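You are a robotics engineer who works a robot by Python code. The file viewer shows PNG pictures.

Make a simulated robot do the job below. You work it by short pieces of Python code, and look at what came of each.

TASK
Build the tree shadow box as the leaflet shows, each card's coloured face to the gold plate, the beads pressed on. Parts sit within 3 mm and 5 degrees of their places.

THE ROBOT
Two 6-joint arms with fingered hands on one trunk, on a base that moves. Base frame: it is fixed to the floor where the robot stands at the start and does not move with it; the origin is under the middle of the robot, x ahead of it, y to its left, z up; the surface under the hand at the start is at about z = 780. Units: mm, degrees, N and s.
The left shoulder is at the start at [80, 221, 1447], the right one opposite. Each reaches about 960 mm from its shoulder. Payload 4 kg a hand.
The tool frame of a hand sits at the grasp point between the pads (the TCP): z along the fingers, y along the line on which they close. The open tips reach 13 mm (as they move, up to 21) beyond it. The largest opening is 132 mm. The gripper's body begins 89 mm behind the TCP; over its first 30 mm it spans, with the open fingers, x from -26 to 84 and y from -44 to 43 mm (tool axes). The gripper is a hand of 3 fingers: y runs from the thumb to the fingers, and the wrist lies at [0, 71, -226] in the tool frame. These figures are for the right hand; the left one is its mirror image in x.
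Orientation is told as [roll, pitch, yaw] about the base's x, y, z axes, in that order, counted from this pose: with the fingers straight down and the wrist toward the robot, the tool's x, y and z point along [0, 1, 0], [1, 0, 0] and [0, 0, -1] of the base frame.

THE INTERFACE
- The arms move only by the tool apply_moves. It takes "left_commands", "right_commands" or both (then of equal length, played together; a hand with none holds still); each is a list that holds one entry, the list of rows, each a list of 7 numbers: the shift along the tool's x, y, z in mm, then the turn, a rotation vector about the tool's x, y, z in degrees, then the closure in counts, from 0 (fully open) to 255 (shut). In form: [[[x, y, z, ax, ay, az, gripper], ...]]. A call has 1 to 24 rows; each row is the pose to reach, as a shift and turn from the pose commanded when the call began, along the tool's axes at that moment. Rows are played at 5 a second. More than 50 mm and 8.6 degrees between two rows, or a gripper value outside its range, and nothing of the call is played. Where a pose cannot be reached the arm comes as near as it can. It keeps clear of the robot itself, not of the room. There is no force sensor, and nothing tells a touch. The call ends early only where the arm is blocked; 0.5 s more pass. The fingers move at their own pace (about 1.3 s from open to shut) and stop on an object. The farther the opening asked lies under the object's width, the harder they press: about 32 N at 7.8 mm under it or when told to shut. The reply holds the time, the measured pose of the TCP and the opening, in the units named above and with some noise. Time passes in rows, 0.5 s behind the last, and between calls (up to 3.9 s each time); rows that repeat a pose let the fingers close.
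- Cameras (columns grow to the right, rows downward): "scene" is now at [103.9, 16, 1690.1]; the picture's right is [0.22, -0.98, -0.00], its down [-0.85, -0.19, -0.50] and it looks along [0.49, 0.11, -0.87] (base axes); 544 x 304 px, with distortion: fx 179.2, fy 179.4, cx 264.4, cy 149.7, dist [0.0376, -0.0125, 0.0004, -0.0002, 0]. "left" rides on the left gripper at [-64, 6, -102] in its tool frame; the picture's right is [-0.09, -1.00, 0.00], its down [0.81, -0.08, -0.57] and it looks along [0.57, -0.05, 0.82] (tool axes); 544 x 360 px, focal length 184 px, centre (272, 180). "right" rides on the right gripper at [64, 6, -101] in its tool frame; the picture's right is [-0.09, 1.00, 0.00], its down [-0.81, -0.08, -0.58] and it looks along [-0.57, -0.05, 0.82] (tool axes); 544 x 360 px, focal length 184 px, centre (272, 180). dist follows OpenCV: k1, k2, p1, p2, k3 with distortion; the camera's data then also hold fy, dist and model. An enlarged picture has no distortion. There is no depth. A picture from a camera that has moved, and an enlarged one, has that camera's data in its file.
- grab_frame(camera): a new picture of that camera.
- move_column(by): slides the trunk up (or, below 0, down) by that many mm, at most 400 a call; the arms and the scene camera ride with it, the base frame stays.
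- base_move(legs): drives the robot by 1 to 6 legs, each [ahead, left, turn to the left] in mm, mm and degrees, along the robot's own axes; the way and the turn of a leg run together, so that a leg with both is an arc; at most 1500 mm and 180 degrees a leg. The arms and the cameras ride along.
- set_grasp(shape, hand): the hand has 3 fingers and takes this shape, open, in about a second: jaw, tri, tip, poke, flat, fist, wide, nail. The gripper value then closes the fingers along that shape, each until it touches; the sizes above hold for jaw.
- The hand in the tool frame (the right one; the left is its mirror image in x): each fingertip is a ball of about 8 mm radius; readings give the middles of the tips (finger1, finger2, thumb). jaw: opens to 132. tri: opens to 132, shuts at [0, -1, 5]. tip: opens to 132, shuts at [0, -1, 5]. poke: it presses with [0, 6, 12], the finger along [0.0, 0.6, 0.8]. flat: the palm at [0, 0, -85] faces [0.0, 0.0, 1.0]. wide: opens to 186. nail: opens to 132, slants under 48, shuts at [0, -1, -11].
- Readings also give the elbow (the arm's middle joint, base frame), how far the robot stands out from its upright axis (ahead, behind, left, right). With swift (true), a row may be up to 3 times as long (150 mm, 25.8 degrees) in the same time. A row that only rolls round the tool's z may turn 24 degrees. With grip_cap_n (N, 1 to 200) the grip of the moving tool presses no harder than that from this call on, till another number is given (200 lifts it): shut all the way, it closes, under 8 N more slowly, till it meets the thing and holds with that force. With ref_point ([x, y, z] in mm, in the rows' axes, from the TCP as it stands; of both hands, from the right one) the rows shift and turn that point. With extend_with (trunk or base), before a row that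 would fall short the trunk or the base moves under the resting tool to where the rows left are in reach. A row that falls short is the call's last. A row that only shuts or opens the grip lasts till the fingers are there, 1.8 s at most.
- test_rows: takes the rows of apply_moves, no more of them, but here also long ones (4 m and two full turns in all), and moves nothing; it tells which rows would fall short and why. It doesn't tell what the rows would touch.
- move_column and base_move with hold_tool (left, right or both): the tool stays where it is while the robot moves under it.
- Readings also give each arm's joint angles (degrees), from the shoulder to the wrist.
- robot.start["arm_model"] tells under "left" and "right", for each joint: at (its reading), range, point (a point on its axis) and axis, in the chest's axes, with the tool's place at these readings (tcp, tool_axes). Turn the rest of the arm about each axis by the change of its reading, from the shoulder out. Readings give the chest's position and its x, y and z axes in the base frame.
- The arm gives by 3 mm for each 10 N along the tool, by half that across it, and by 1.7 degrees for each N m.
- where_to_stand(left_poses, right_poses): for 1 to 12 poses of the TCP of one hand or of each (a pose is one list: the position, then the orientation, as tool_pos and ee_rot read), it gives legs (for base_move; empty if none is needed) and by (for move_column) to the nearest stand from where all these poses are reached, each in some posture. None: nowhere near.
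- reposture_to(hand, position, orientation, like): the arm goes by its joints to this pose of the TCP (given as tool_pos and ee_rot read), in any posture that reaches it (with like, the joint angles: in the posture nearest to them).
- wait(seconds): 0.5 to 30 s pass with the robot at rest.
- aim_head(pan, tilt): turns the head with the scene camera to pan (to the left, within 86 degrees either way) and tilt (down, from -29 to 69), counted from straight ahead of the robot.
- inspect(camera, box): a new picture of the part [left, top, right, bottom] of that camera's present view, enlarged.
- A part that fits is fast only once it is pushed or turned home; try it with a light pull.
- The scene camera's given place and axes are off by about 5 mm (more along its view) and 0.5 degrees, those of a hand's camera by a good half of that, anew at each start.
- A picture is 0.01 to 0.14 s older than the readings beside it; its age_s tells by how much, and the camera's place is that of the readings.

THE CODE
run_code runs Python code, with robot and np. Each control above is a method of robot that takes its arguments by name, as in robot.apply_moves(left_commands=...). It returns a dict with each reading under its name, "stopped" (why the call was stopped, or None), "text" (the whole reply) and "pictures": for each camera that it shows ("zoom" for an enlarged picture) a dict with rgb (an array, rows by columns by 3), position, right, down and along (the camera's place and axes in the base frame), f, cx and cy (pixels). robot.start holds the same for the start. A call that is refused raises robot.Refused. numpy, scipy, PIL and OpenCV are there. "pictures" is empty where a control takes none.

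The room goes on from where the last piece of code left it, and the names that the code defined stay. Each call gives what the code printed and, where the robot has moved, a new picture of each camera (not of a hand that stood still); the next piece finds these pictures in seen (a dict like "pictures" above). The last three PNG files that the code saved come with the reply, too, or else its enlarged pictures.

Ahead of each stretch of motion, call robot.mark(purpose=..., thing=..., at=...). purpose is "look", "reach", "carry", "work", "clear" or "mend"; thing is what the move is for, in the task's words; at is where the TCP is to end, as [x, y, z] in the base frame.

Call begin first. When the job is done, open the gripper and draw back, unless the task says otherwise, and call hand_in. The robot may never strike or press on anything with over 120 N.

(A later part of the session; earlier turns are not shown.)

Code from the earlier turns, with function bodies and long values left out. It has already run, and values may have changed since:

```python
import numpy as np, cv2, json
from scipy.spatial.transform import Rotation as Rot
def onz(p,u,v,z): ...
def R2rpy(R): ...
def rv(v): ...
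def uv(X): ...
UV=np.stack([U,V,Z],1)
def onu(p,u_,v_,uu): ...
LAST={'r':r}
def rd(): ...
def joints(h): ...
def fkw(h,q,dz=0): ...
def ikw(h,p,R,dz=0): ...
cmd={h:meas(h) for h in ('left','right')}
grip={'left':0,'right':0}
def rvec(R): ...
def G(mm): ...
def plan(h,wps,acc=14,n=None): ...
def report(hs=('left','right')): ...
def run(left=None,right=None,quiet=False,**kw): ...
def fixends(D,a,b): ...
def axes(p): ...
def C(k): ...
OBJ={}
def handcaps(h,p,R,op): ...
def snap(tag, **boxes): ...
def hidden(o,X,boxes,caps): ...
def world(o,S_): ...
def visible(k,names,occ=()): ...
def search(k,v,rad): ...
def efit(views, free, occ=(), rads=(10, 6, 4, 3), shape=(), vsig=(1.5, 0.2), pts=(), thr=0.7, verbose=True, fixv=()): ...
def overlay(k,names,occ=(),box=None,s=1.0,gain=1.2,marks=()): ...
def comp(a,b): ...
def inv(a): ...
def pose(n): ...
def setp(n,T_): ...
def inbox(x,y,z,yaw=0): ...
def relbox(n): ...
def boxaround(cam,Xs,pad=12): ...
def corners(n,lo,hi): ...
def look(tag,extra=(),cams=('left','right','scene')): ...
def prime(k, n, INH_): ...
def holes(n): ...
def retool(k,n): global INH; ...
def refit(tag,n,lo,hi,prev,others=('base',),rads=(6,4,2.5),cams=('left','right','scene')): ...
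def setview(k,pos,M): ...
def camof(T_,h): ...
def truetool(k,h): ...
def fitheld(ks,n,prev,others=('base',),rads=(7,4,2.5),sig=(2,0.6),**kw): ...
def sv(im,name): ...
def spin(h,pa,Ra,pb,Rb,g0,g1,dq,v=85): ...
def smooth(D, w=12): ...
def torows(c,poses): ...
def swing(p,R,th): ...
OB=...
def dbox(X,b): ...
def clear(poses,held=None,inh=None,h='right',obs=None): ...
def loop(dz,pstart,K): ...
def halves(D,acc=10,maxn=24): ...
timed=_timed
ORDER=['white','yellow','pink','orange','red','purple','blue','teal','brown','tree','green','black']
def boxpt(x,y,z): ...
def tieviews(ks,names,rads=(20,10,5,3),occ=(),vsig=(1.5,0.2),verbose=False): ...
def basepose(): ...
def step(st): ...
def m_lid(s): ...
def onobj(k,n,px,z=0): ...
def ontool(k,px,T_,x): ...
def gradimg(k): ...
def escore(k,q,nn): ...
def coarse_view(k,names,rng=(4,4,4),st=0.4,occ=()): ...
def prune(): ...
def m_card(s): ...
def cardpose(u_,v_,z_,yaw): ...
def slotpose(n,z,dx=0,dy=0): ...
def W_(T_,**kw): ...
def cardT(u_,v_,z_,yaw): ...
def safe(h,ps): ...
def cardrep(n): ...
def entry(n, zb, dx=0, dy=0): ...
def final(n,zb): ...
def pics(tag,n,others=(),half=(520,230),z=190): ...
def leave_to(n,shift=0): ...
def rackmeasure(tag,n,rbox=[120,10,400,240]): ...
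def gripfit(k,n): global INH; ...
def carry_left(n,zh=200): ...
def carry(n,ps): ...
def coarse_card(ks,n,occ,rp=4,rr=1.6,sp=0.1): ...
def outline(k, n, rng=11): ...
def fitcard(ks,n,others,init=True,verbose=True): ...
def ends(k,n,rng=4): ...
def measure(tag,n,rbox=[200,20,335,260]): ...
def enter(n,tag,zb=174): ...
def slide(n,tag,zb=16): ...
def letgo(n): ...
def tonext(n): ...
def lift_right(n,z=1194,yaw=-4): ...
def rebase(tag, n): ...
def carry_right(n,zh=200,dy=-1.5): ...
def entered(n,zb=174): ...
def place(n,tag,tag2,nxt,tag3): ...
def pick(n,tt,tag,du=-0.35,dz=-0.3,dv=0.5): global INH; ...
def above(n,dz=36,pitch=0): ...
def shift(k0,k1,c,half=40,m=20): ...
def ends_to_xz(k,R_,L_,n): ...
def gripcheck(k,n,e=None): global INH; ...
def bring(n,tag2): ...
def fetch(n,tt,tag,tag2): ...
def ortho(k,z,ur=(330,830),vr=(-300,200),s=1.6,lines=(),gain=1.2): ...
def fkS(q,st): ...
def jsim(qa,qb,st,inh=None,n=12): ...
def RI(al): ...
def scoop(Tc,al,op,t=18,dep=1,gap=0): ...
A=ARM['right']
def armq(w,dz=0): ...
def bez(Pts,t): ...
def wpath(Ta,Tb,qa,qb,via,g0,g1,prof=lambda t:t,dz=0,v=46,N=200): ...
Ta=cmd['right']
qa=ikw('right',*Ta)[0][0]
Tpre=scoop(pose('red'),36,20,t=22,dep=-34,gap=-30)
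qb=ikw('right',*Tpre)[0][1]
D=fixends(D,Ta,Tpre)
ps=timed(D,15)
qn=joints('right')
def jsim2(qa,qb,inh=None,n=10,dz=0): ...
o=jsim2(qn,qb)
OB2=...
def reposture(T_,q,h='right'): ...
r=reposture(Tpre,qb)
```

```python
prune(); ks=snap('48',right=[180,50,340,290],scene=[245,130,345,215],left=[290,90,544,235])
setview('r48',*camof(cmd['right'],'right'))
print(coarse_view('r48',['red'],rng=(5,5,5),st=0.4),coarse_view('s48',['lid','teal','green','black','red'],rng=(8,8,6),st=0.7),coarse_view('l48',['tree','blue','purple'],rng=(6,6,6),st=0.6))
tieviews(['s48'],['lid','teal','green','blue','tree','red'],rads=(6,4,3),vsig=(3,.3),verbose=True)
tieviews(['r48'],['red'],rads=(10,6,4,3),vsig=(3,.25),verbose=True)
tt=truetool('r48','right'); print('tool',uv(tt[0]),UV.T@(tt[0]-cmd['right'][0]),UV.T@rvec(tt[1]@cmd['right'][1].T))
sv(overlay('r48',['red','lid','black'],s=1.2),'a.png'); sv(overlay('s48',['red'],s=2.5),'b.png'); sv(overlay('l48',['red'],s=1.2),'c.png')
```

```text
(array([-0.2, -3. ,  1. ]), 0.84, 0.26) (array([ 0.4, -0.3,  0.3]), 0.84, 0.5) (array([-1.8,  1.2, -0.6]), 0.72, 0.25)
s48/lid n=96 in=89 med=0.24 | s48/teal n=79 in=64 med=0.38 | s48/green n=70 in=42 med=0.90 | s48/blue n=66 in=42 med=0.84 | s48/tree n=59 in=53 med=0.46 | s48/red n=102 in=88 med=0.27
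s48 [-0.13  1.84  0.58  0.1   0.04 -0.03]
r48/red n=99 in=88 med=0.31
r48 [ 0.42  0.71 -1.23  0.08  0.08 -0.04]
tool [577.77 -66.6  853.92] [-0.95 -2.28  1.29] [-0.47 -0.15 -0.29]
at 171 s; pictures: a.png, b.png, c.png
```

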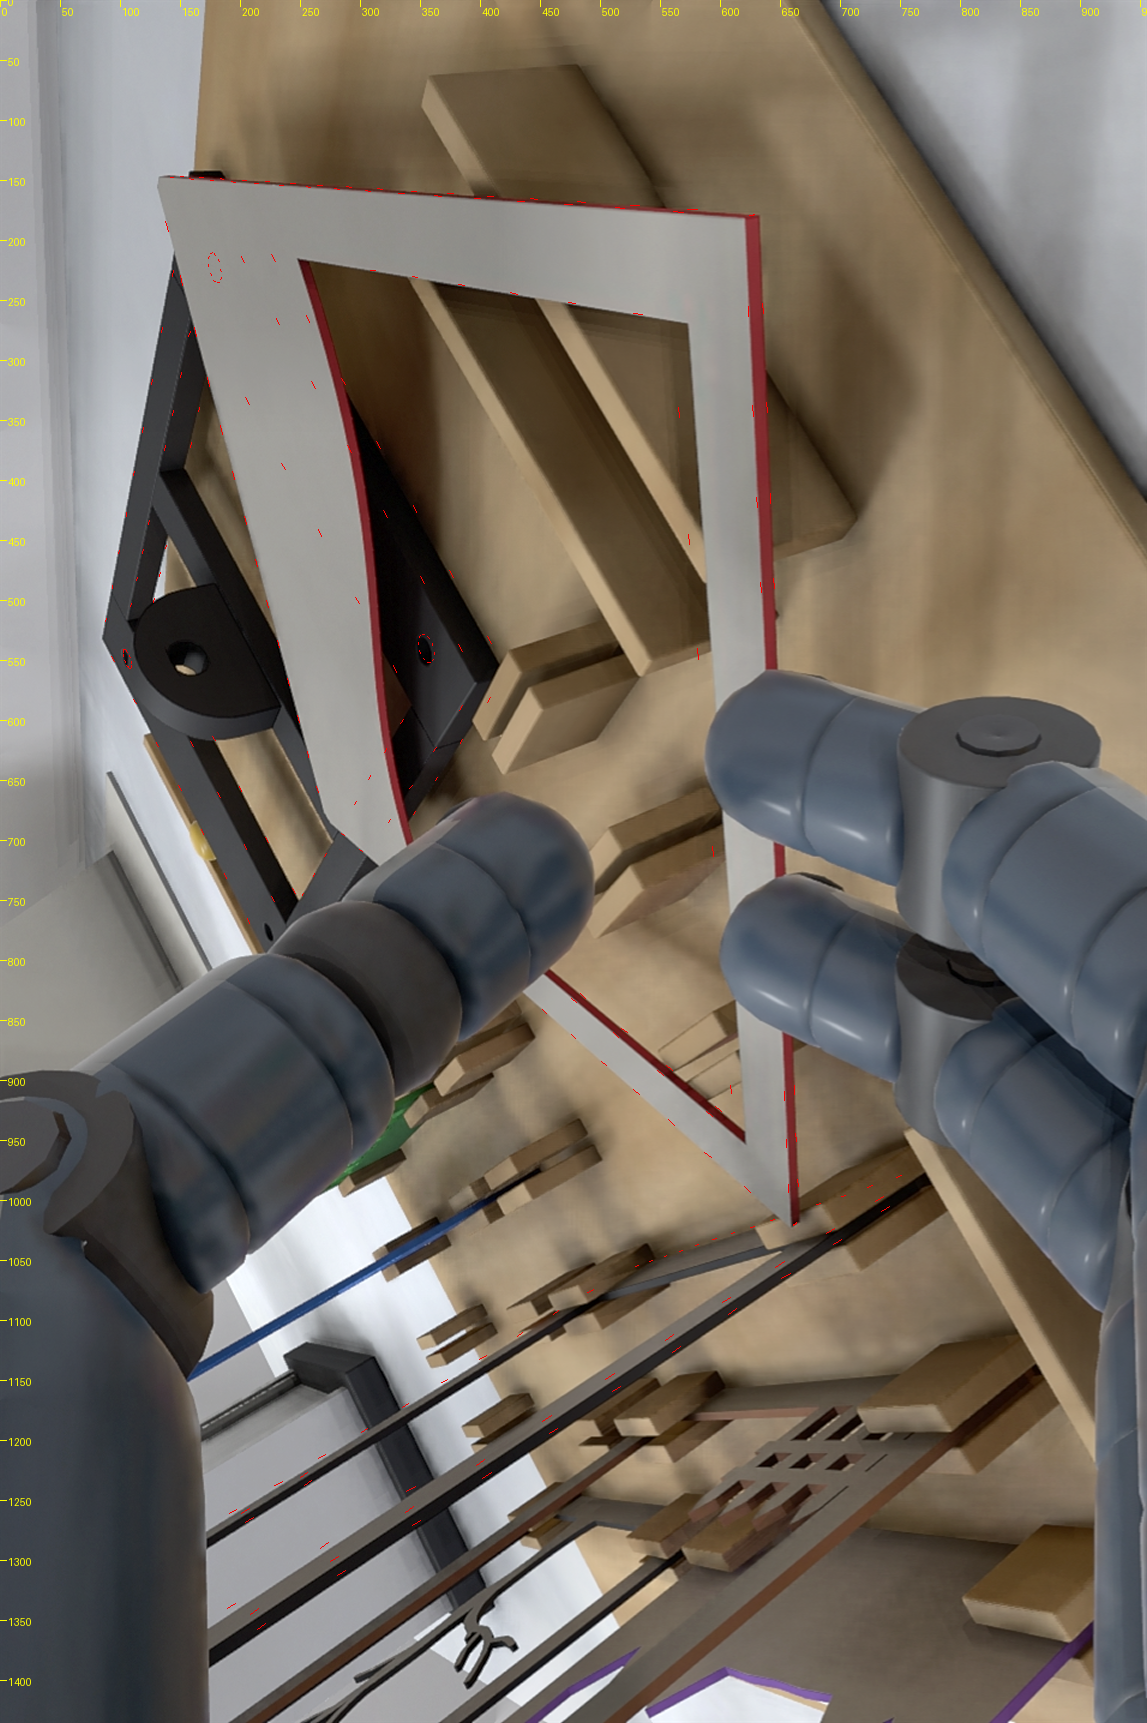

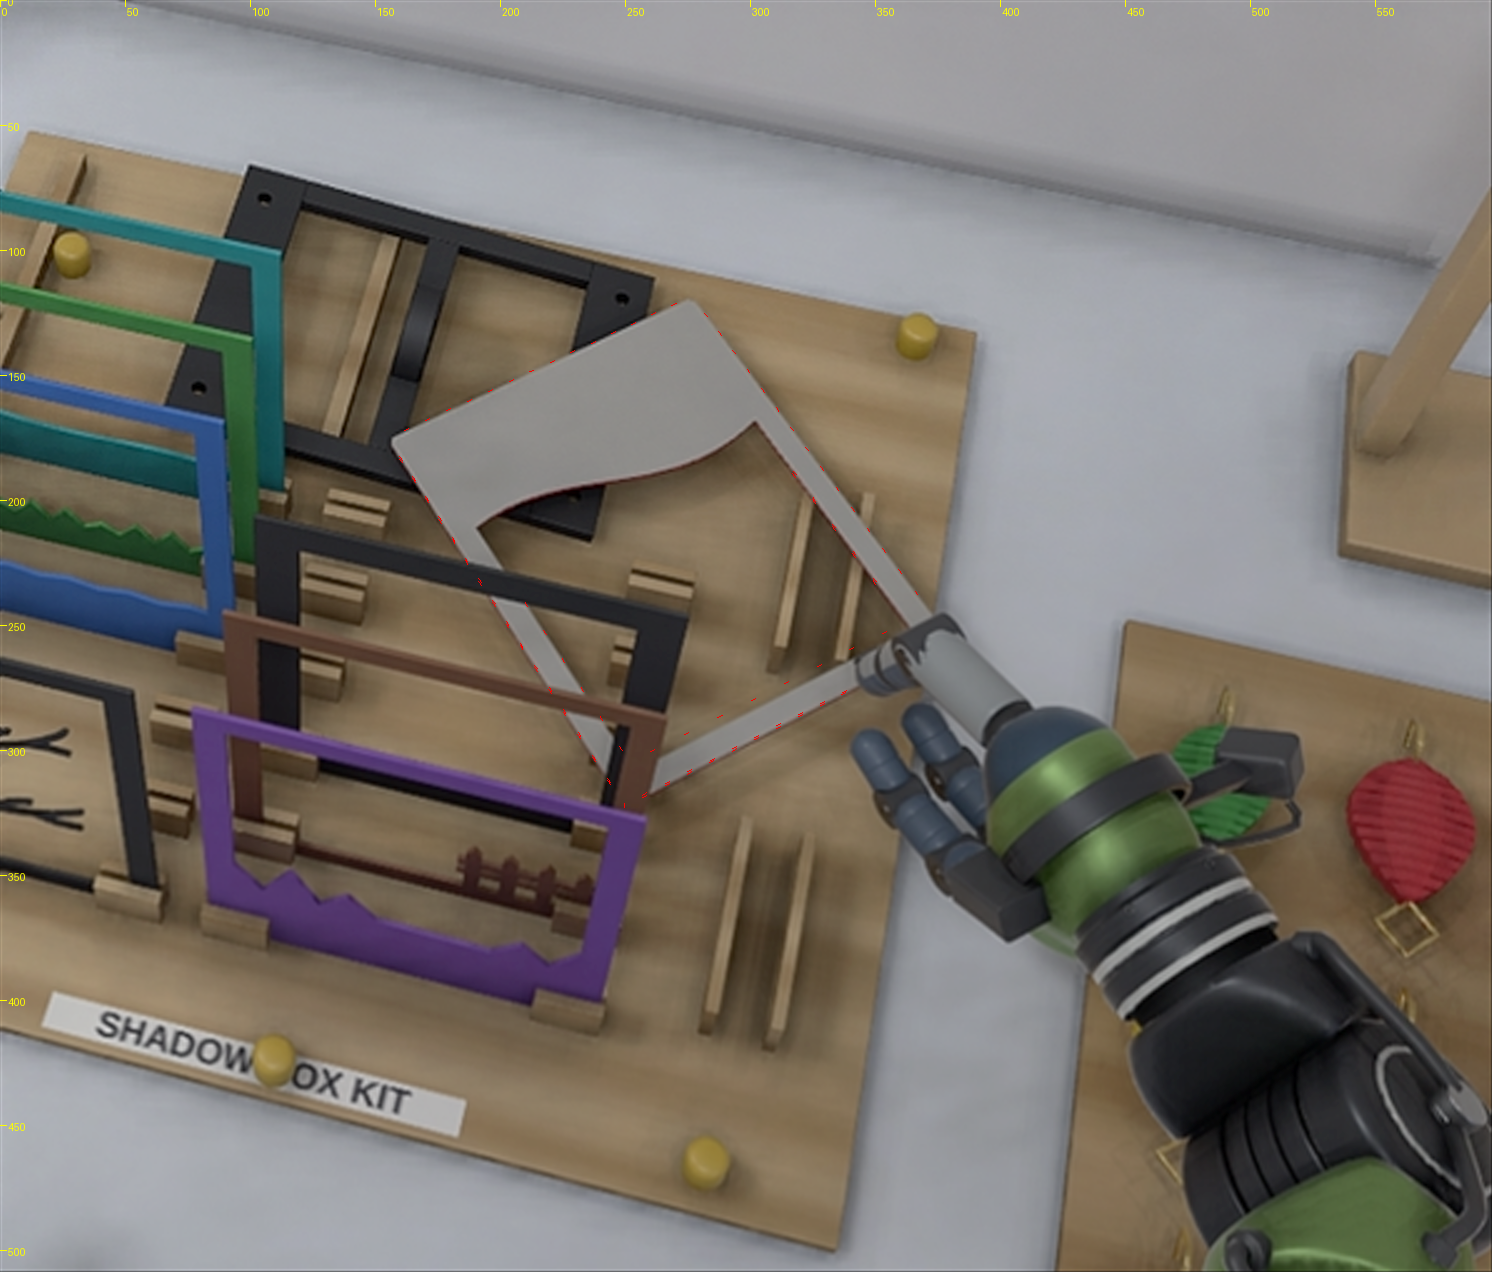

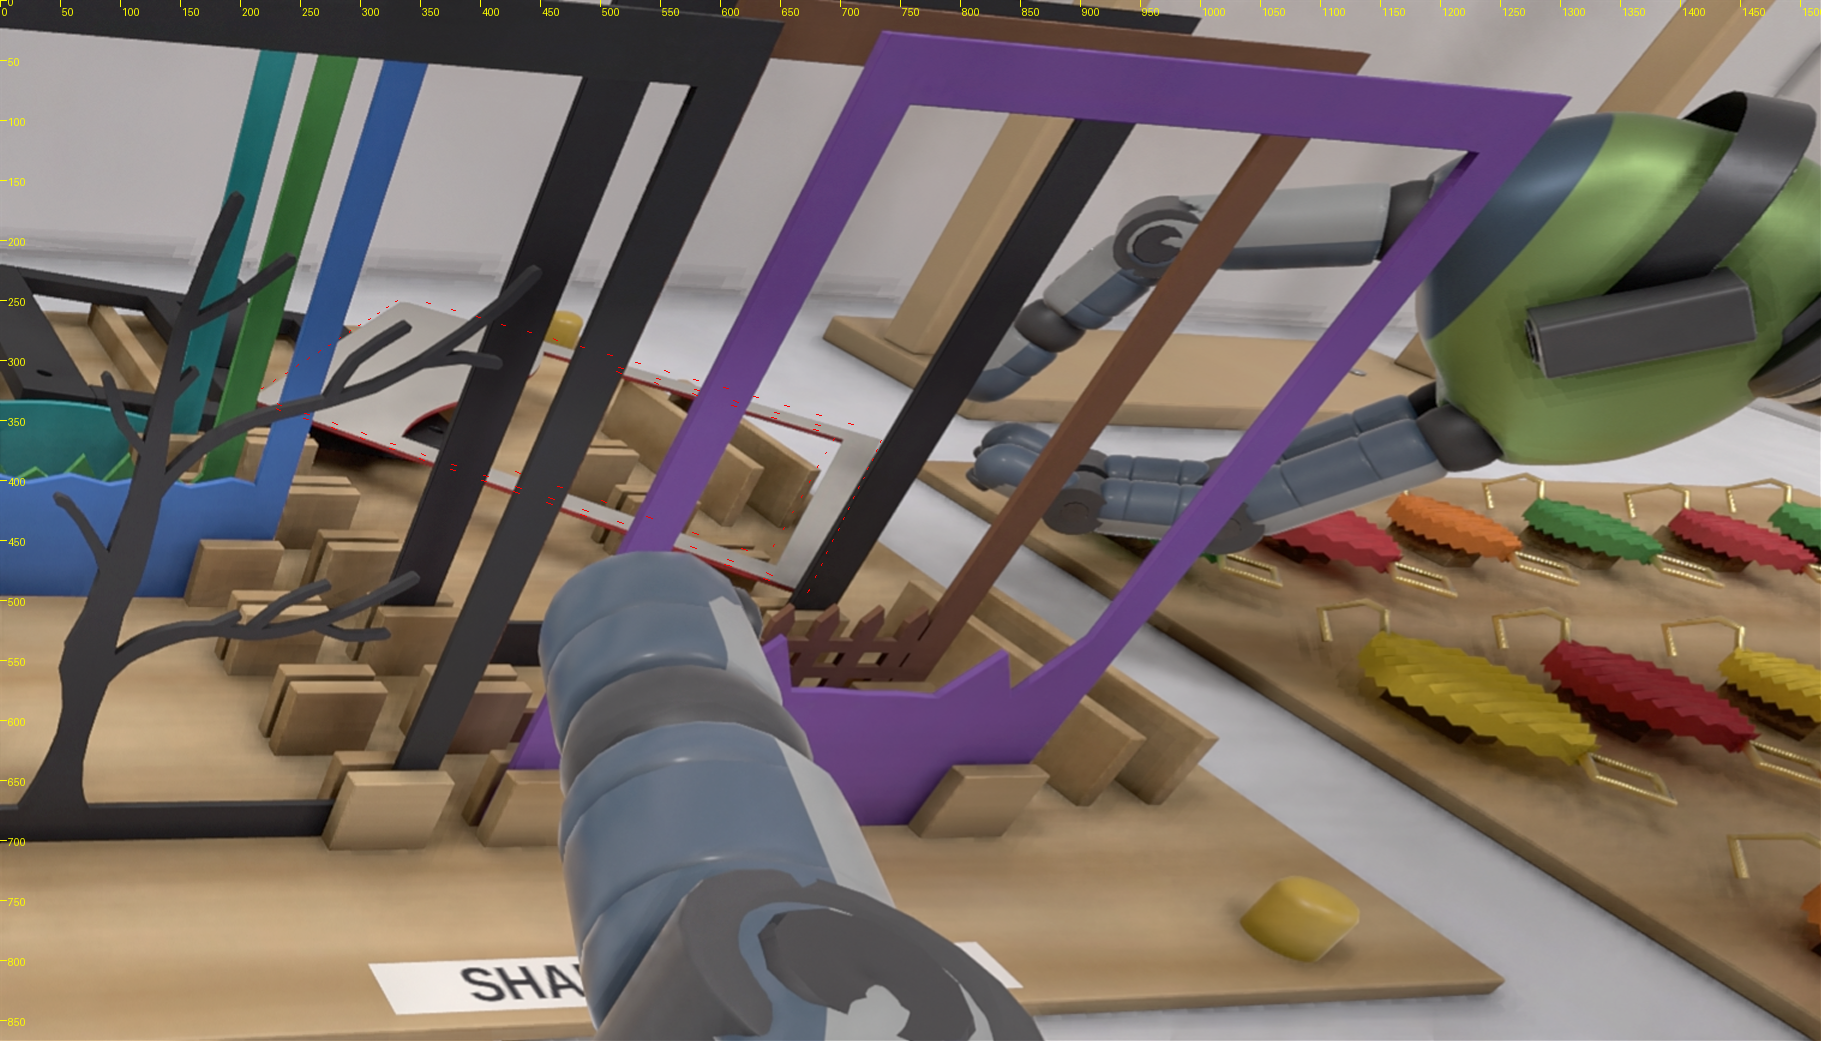

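```python
OBJ['red']['shape']['top']=10.5
efit({'r48':['red']},{},rads=(5,3),shape=[('red','top'),('red','side')],vsig=(3,.25))
tt=truetool('r48','right'); print('tool',uv(tt[0]),UV.T@(tt[0]-cmd['right'][0]),UV.T@rvec(tt[1]@cmd['right'][1].T))
Tc=pose('red'); toc=lambda X:(lambda x:np.round([-x[1],-x[2],x[0]],1))(Tc[1].T@(X-Tc[0]))
c=C('r48')
for nm,px,z in [('rear R rail foot',(712,432),784),('rear R rail foot2',(700,447),784),('rear L rail top end',(535,562),812),('front L rail end top',(755,945),812)]:
    X=onz(c,*px,z); print(nm,np.round(uv(X),1),'t,s,h',toc(X))
c=C('s48')
for nm,px,z in [('rear R top end',(845,657),812),('rear L top end',(778,648),812),('front R far end',(810,833),812),('front L far end',(746,818),812)]:
    X=onz(c,px[0]/2.5,px[1]/2.5,z); print(nm,np.round(uv(X),1),'t,s,h',toc(X))
for f in rd()['right_fingertips']: print(toc(tt[0]+tt[1]@np.array(f)))
# bar widths of the cards still standing, from the left camera
for n_ in ('purple','tree'):
    c=C('l48')
    for px in {'purple':[(1000,52),(1000,112)],'tree':[(300,10),(300,63)]}[n_]: print(n_,np.round(uv(onu(c,px[0]/1.2,px[1]/1.2,uv(OBJ[n_]['p'])[0]-1)),1))
c=C('l41'); print('pink',[np.round(uv(onu(c,x/1.1,y/1.1,504.5)),1) for x,y in [(850,652),(850,699)]])
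```

```text
r48/red n=102 in=90 med=0.25
r48 [ 0.42  0.72 -1.21  0.08  0.08 -0.05]
{('red', 'top'): (np.float64(10.95), np.float64(0.16)), ('red', 'side'): (np.float64(11.11), np.float64(0.07))}
tool [577.77 -66.59 853.91] [-0.95 -2.27  1.28] [-0.47 -0.16 -0.28]
rear R rail foot [618.8 -45.9 784. ] t,s,h [ 32.7  16.5 -29.3]
rear R rail foot2 [618.8 -41.7 784. ] t,s,h [ 29.7  19.3 -29.2]
rear L rail top end [616.6 -22.3 812. ] t,s,h [14.8 30.  -0.3]
front L rail end top [541.5 -21.3 812. ] t,s,h [-36.3 -25.1   0. ]
rear R top end [617.7 -48.4 812. ] t,s,h [34.9 13.3 -1.5]
rear L top end [615.  -22.2 812. ] t,s,h [13.6 28.8 -0.3]
front R far end [540.  -46.2 812. ] t,s,h [-18.9 -42.8  -1.1]
front L far end [539.9 -21.7 812. ] t,s,h [-37.1 -26.5   0. ]
[ 34.9 -33.5  25.2]
[ 11.  -33.7  25.2]
[ 23.5 -17.9  49.5]
purple [454.5 144.6 973.4]
purple [454.5 137.9 963.8]
tree [456.  274.1 970.4]
tree [456.  271.7 962.5]
pink [array([504.5, 680.8, 989.8]), array([504.5, 680. , 979.1])]
at 171 s; pictures: none, as the robot has not moved
```

```python
for n_ in ORDER:
    if OBJ[n_]['shape']['side'] and n_!='black': OBJ[n_]['shape'].update(top=11,side=11)
cmd['right']=tt; g_now=round(ps[15][2],1); print(g_now,132*(1-g_now/255)); grip['right']=g_now
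LB=np.array([-0.2,14.0,5.4])
def scoop(Tc,al,t=12,s=0,h=-9,lb=LB):
    R=Tc[1]@RI(al).T; M=Tc[0]+Tc[1]@np.array([h,-t,-s]); return M-R@lb,R
def WS(*a,v=10,r=5,**k): T_=scoop(*a,**k); return dict(p=T_[0],R=T_[1],v=v,r=r)
Tc=pose('red'); Tc=(Tc[0].copy(),Tc[1].copy())
ps=plan('right',[WS(Tc,36,t=13,s=-19,h=1,v=14,r=6),WS(Tc,36,s=-10,h=-9,v=7,r=3),WS(Tc,36,s=0,h=-11.5,v=4)],acc=5)
print(len(ps),[toc(p+R@LB).tolist() for p,R,g in ps]); safe('right',ps); run(right=ps)
def seered(tag,init=None):
    prune(); ks=snap(tag,right=[170,20,340,290],scene=[245,130,345,215]); k='r'+tag
    setview(k,*camof(cmd['right'],'right')); c=C('s48'); setview('s'+tag,c['position'],axes(c))
    tieviews(['s'+tag],['lid','teal','tree'],occ=['red'],rads=(4,3),vsig=(3,.3))
    return ks
ks=seered('49'); print(coarse_view('r49',['red'],rng=(3,3,3),st=0.3)); tieviews(['r49'],['red'],rads=(8,4,3),vsig=(3,.25),verbose=True)
tt=truetool('r49','right'); print('tool',UV.T@(tt[0]-cmd['right'][0]),UV.T@rvec(tt[1]@cmd['right'][1].T))
for f in rd()['right_fingertips']: print(f,toc(tt[0]+tt[1]@np.array(f)))
sv(overlay('r49',['red','lid'],s=1.1),'a.png'); sv(overlay('s49',['red'],s=2.2),'b.png')
```

```text
231.5 12.164705882352942
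9 [[22.2, -32.5, 23.2], [20.0, -29.3, 18.0], [16.5, -24.1, 9.4], [13.3, -18.3, 0.5], [12.4, -13.6, -5.0], [12.0, -9.3, -8.9], [12.0, -5.6, -10.1], [12.0, -2.0, -11.0], [12.0, -0.0, -11.5]]
right uv [597.21 -35.18 814.1 ] err [ 1.72  2.51 -1.82] rot err [0.31 0.07 0.33] open 10.7 q [  28.9   -2.6   55.4  -58.4   58.7 -139.1]
t 174.2 chest z 1509.5 stopped None
(array([-1.2,  1.8, -0.3]), 0.96, 0.29)
r49/red n=119 in=102 med=0.38
r49 [-0.63  0.2  -1.85  0.27  0.17  0.04]
tool [-0.96  1.94 -0.41] [-0.04  0.07  0.2 ]
[11.7, 13.9, 5.6] [ 21.8   0.8 -11.8]
[-12.2, 14.0, 5.3] [ -2.1   0.5 -11.7]
[0.4, -14.9, 3.8] [10.5 16.3 12.5]
at 174 s; pictures: scene, right, a.png, b.png
```

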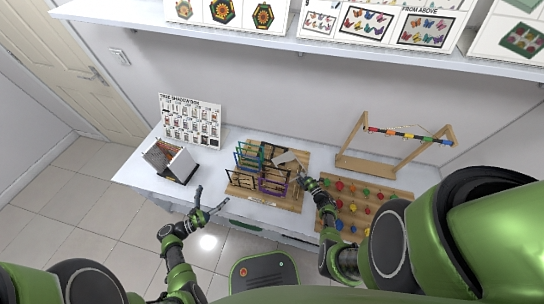

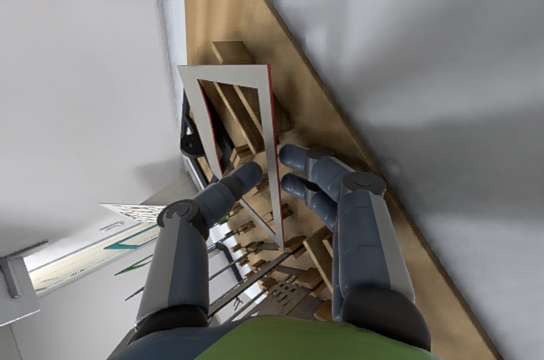

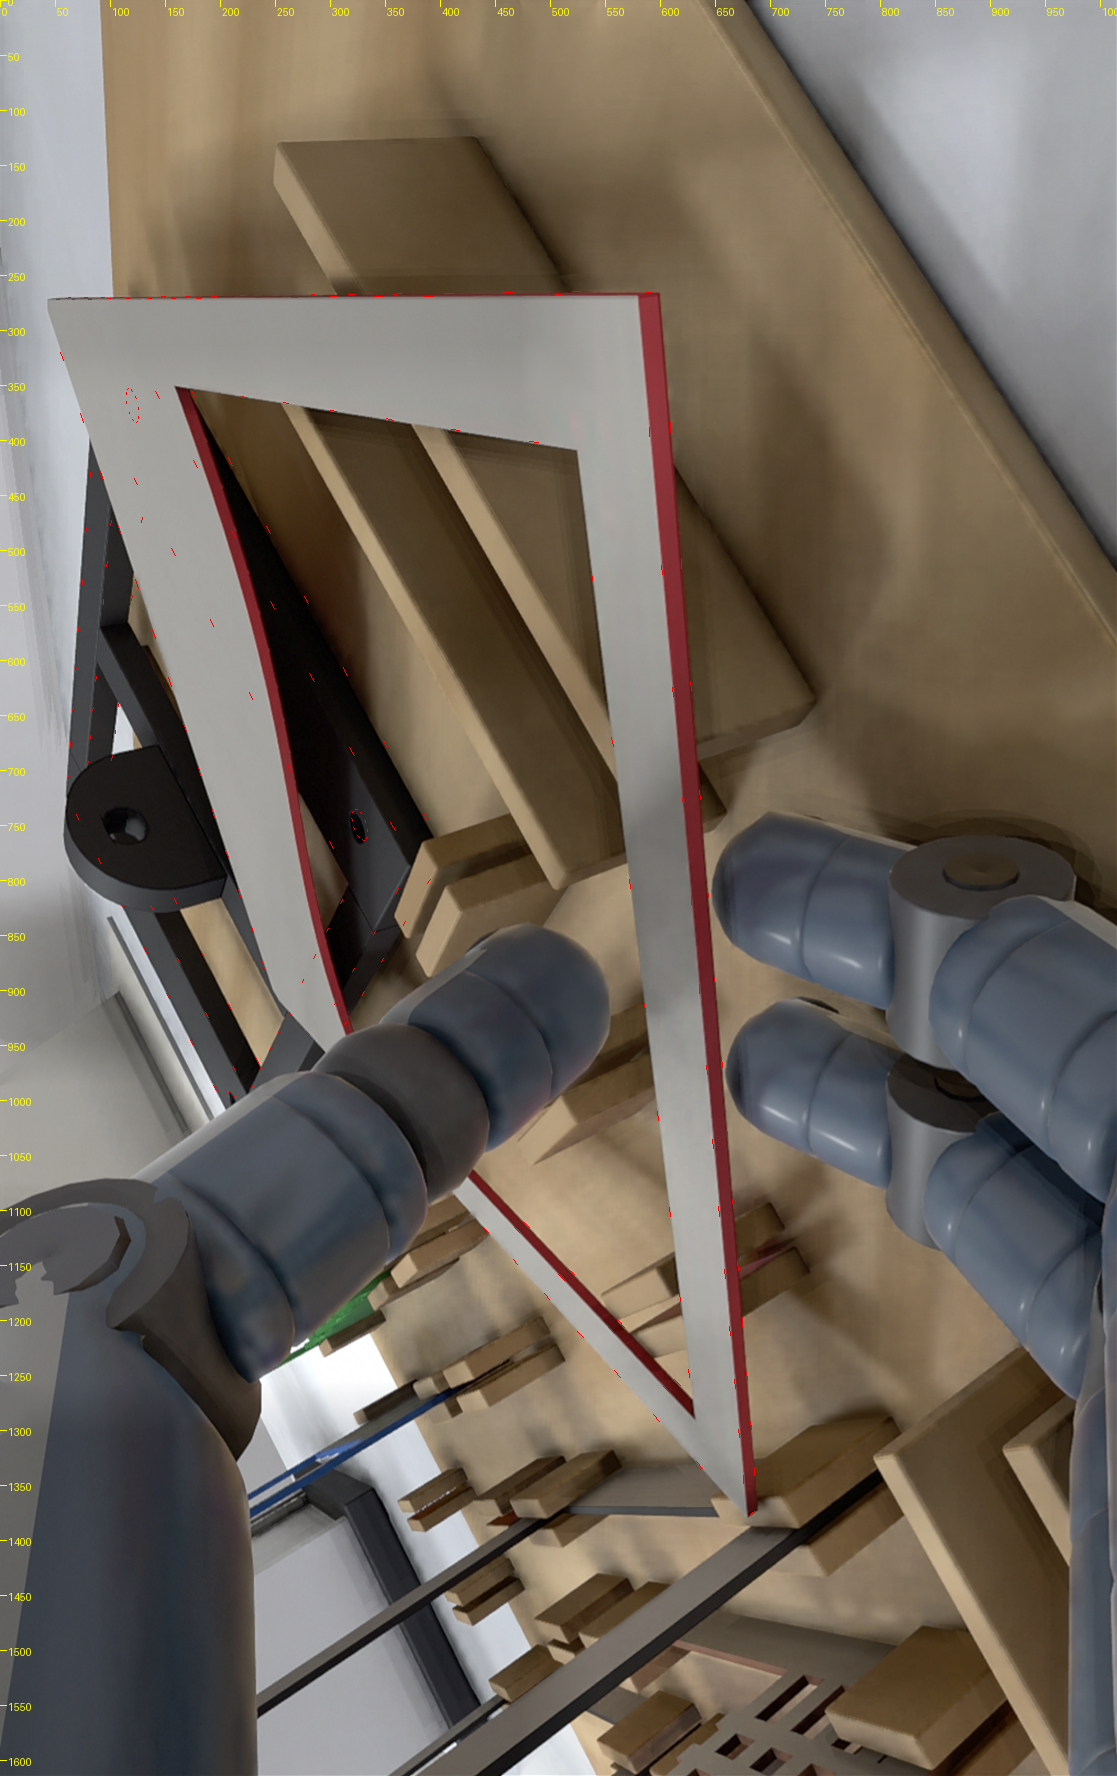

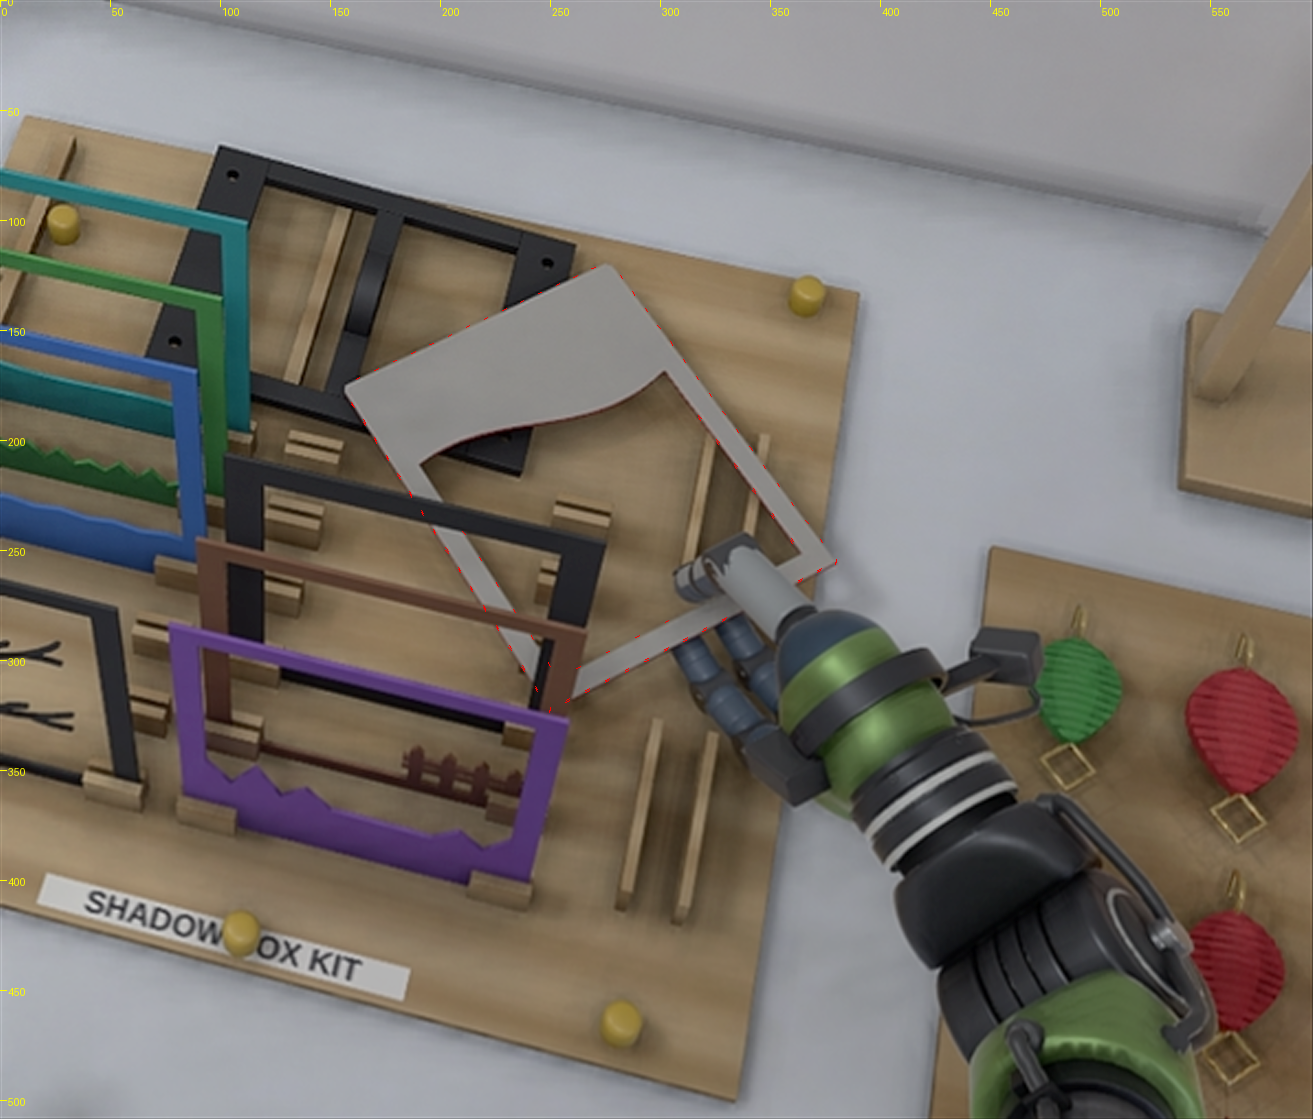

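```python
cmd['right']=tt
def rotabout(T_,P0,ax,deg):
    R=rv(ax/np.linalg.norm(ax)*deg); return P0+R@(T_[0]-P0),R@T_[1]
cp=lambda T_,X:T_[0]+T_[1]@np.array(X,float)
A_=cp(Tc,(-1,72.5,-189.8)); K_=cp(Tc,(-1,-70,-66)); E_l=(-1,-50,-189.8); print(uv(K_))
ax1=K_-A_; sg=1 if rotabout(Tc,A_,ax1,1)[0][2]>Tc[0][2] else -1
a1=next(a for a in np.arange(0,30,.05) if cp(rotabout(Tc,A_,ax1,sg*a),E_l)[2]<793.0); T1=rotabout(Tc,A_,ax1,sg*a1)
ax2=cp(T1,E_l)-A_; sg2=1 if rotabout(T1,A_,ax2,1)[0][2]>T1[0][2] else -1
slope=lambda T_:np.degrees(np.arcsin(T_[1][2,2]))
print(a1,slope(Tc),slope(T1))
seq=[rotabout(Tc,A_,ax1,sg*a) for a in np.linspace(0,a1,20)]+[rotabout(T1,A_,ax2,sg2*a) for a in np.linspace(0,33.5-slope(T1),40)[1:]]
def onarc(T_): d=slope(T_)-slope(Tc); return scoop(T_,36-d,t=10,s=0.9+8*np.radians(d),h=-9)
D=[(*cmd['right'],g_now,3)]+[(*onarc(T_),g_now,7) for T_ in seq[:22]]
for T_ in seq[::6]: print(round(slope(T_),1),'topL',np.round(uv(cp(T_,(0,75,0))),1),'tool',np.round(uv(onarc(T_)[0]),1),np.round(UV.T@onarc(T_)[1][:,2],2))
ps=timed(D,4); print(len(ps)); safe('right',ps); run(right=ps)
def fitred(tag,T_,s=1.0):
    ks=seered(tag); k='r'+tag; setp('red',T_)
    efit({k:['red'],'s'+tag:['red']},{'red':(3,2)},rads=(24,14,8,4),fixv=ks,verbose=False,thr=1.0)
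    efit({k:['red','lid'],'s'+tag:['red','lid']},{'red':(3,2)},rads=(5,3),fixv=['s'+tag],vsig=(2,.25),verbose=True)
    tt=truetool(k,'right'); print('tool',UV.T@(tt[0]-cmd['right'][0]),UV.T@rvec(tt[1]@cmd['right'][1].T)); T2=pose('red')
    for f in rd()['right_fingertips']: x=T2[1].T@(tt[0]+tt[1]@np.array(f)-T2[0]); print(f,'t,s,h',np.round([-x[1],-x[2],x[0]],1))
    I_=comp(inv(tt),T2); print('inh',I_[0],Rot.from_matrix(I_[1]).as_euler('xyz',degrees=True),'slope',slope(T2),'botL',uv(cp(T2,(0,75,-190))),'botR',uv(cp(T2,(0,-75,-190))))
    sv(overlay(k,['red','lid'],s=s),'a.png'); sv(overlay('s'+tag,['red','lid'],s=2),'b.png'); return tt
tt=fitred('50',seq[21])
```

```text
[680.36 -39.   812.28]
10.8 1.6242992495404038 9.769420837271651
1.6 topL [534.1  24.1 809.8] tool [594.8 -35.5 818.3] [ 0.6   0.52 -0.61]
4.2 topL [534.4  24.5 818.4] tool [595.1 -35.4 823.6] [ 0.59  0.53 -0.61]
6.8 topL [535.2  25.  827. ] tool [595.7 -35.4 828.8] [ 0.57  0.55 -0.61]
9.3 topL [536.5  25.4 835.5] tool [596.7 -35.3 833.9] [ 0.56  0.56 -0.61]
12.8 topL [538.9  26.2 846.8] tool [598.9 -34.7 844.5] [ 0.56  0.56 -0.61]
16.4 topL [541.9  27.5 858.4] tool [601.8 -33.4 856. ] [ 0.56  0.56 -0.61]
20.1 topL [545.4  29.3 869.8] tool [605.2 -31.6 867.2] [ 0.56  0.56 -0.61]
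23.7 topL [549.5  31.6 881. ] tool [609.2 -29.4 878.2] [ 0.56  0.56 -0.61]
27.3 topL [554.1  34.4 891.8] tool [613.6 -26.7 888.8] [ 0.56  0.56 -0.61]
31.0 topL [559.1  37.7 902.3] tool [618.5 -23.6 899. ] [ 0.56  0.56 -0.61]
9
right uv [600.29 -34.7  839.  ] err [2.67 0.39 0.34] rot err [0.35 0.2  0.39] open 10.7 q [  29.8   -4.3   62.3  -61.1   56.  -126.7]
t 176.5 chest z 1509.5 stopped None
r50/red n=115 in=108 med=0.36 | r50/lid n=83 in=74 med=0.39 | s50/red n=102 in=83 med=0.19 | s50/lid n=108 in=93 med=0.25
r50 [ 1.44 -1.67 -0.52 -0.04  0.18  0.08]
s50 [ 0.25 -0.8   1.54 -0.02  0.03  0.02]
red [587.03 -30.   833.76] [ 22.71 -78.28  19.14] sd [0.19 0.21 0.2  0.07 0.05 0.06]
tool [ 1.47 -0.32 -0.91] [0.2  0.14 0.21]
[11.7, 13.9, 5.6] t,s,h [23.2  3.2 -9.2]
[-12.2, 14.0, 5.3] t,s,h [-0.7  2.8 -8.9]
[0.4, -14.9, 3.8] t,s,h [12.1 14.6 17.4]
inh [-11.66   7.32  -1.19] [179.29  26.82 -90.7 ] slope 10.796617216523037 botL [675.62 151.64 804.05] botR [774.57  39.52 792.29]
at 177 s; pictures: scene, right, a.png, b.png
```

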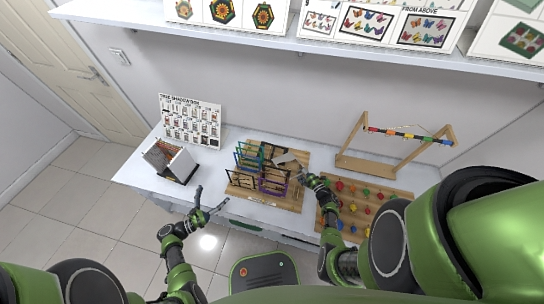

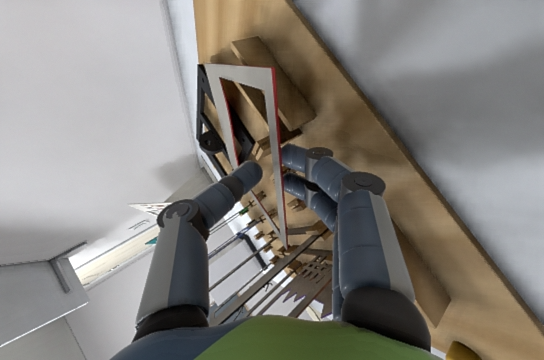

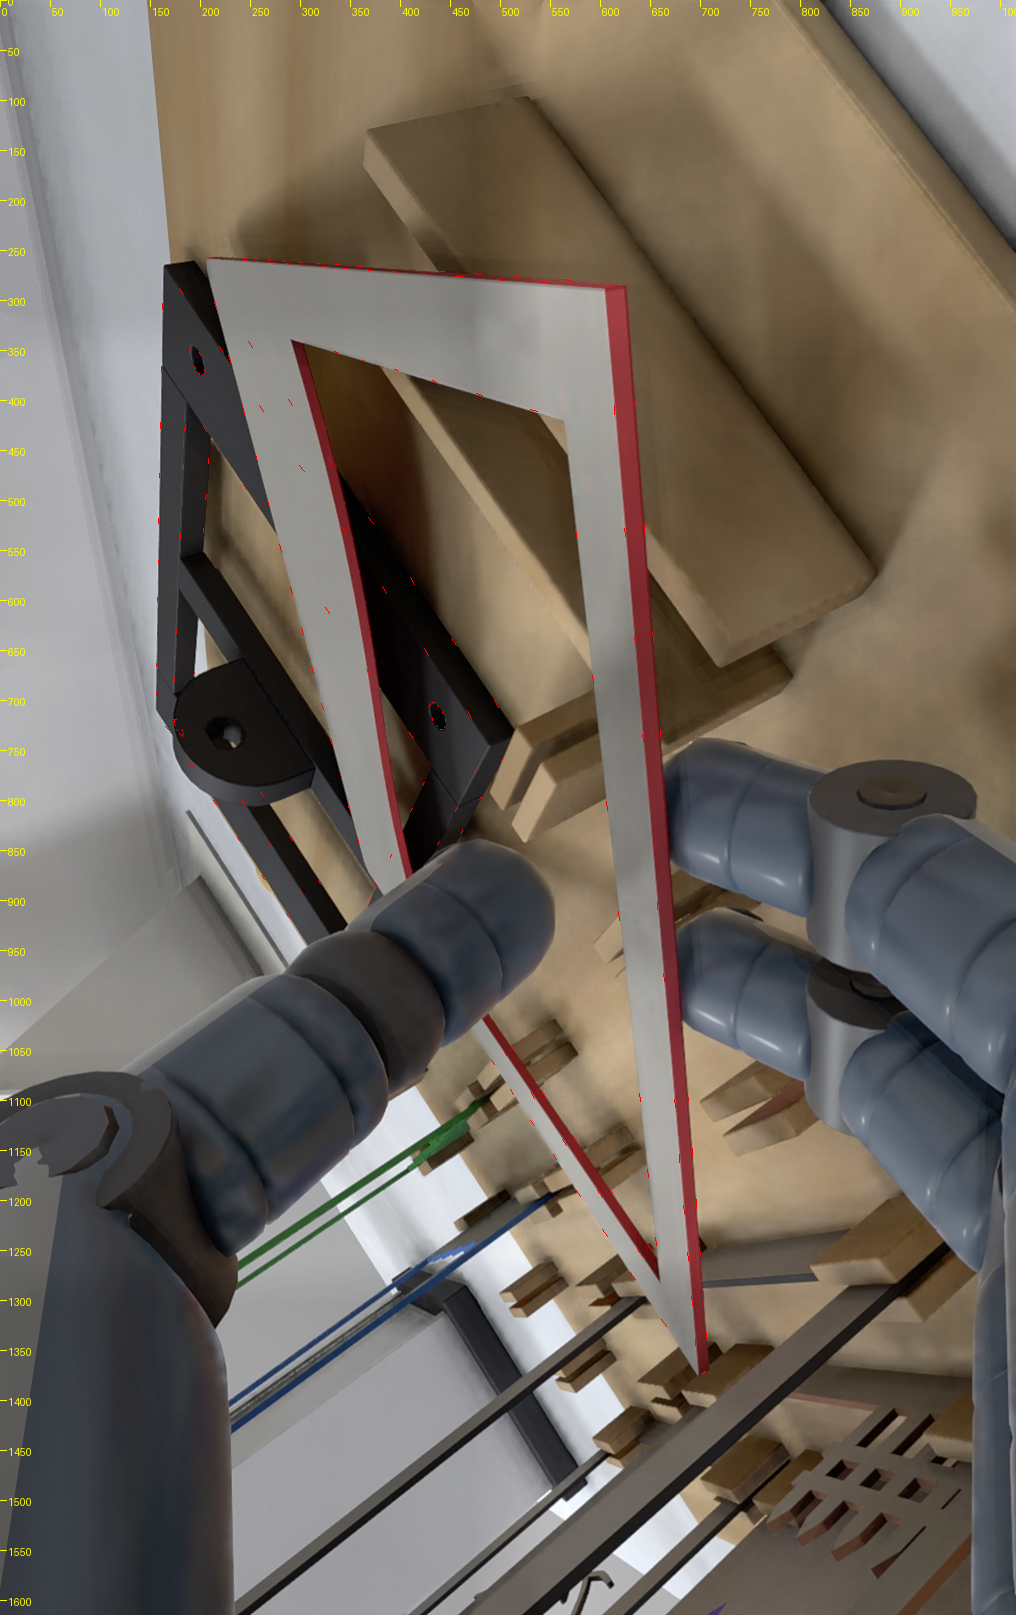

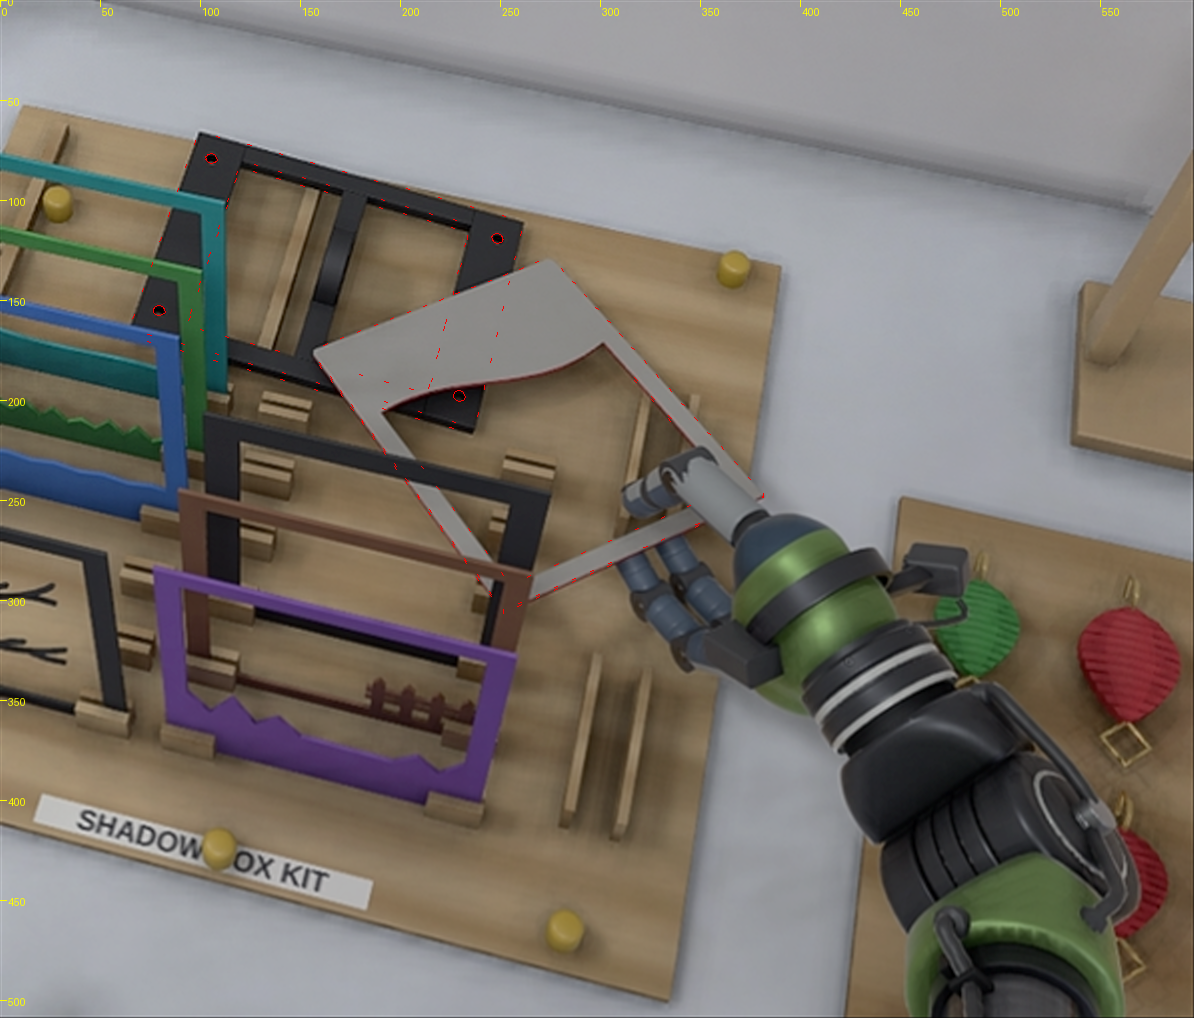

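```python
cmd['right']=tt; T2=pose('red'); T2=(T2[0].copy(),T2[1].copy()); A_=cp(T2,(-1,72.5,-189.8)); ax2=cp(T2,E_l)-A_
seq2=[rotabout(T2,A_,ax2,sg2*a) for a in np.linspace(0,20.8,30)]
def onarc2(T_,f):
    d=slope(T_)-slope(T2); Tt=scoop(T_,26.8-d,t=11.3,s=3.0+8*np.radians(d)*0.93,h=-9.05); return Tt
D=[(*onarc2(T_,0),g_now,9) for T_ in seq2]; D=fixends(D,cmd['right'],D[-1][:2])
ps=timed(D,4); print(len(ps)); safe('right',ps); run(right=ps)
tt=fitred('51',seq2[-1])
```

```text
10
right uv [620.66 -23.18 901.3 ] err [ 0.4  -0.16  1.22] rot err [ 0.26  0.02 -0.04] open 10.7 q [  26.9   -7.7   78.   -67.4   47.9 -114.8]
t 178.9 chest z 1509.5 stopped None
r51/red n=85 in=74 med=0.24 | r51/lid n=93 in=83 med=0.32 | s51/red n=90 in=67 med=0.48 | s51/lid n=113 in=102 med=0.23
r51 [ 1.93 -1.3  -0.76 -0.09  0.05  0.01]
s51 [ 0.1  -0.85  1.53 -0.02  0.04  0.01]
red [608.44 -18.33 897.44] [  8.75 -58.29  34.21] sd [0.21 0.23 0.33 0.15 0.06 0.06]
tool [-1.05 -0.35 -0.21] [ 0.18  0.06 -0.03]
[11.7, 13.9, 5.6] t,s,h [22.4  6.3 -9.2]
[-12.2, 14.0, 5.3] t,s,h [-1.5  6.1 -9.2]
[0.4, -14.9, 3.8] t,s,h [11.2  7.7 19.7]
inh [-10.67   5.53  -1.75] [-179.84    6.2   -90.21] slope 31.30279471729185 botL [674.58 151.24 804.72] botR [773.99  39.55 792.72]
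at 179 s; pictures: scene, right, a.png, b.png
```

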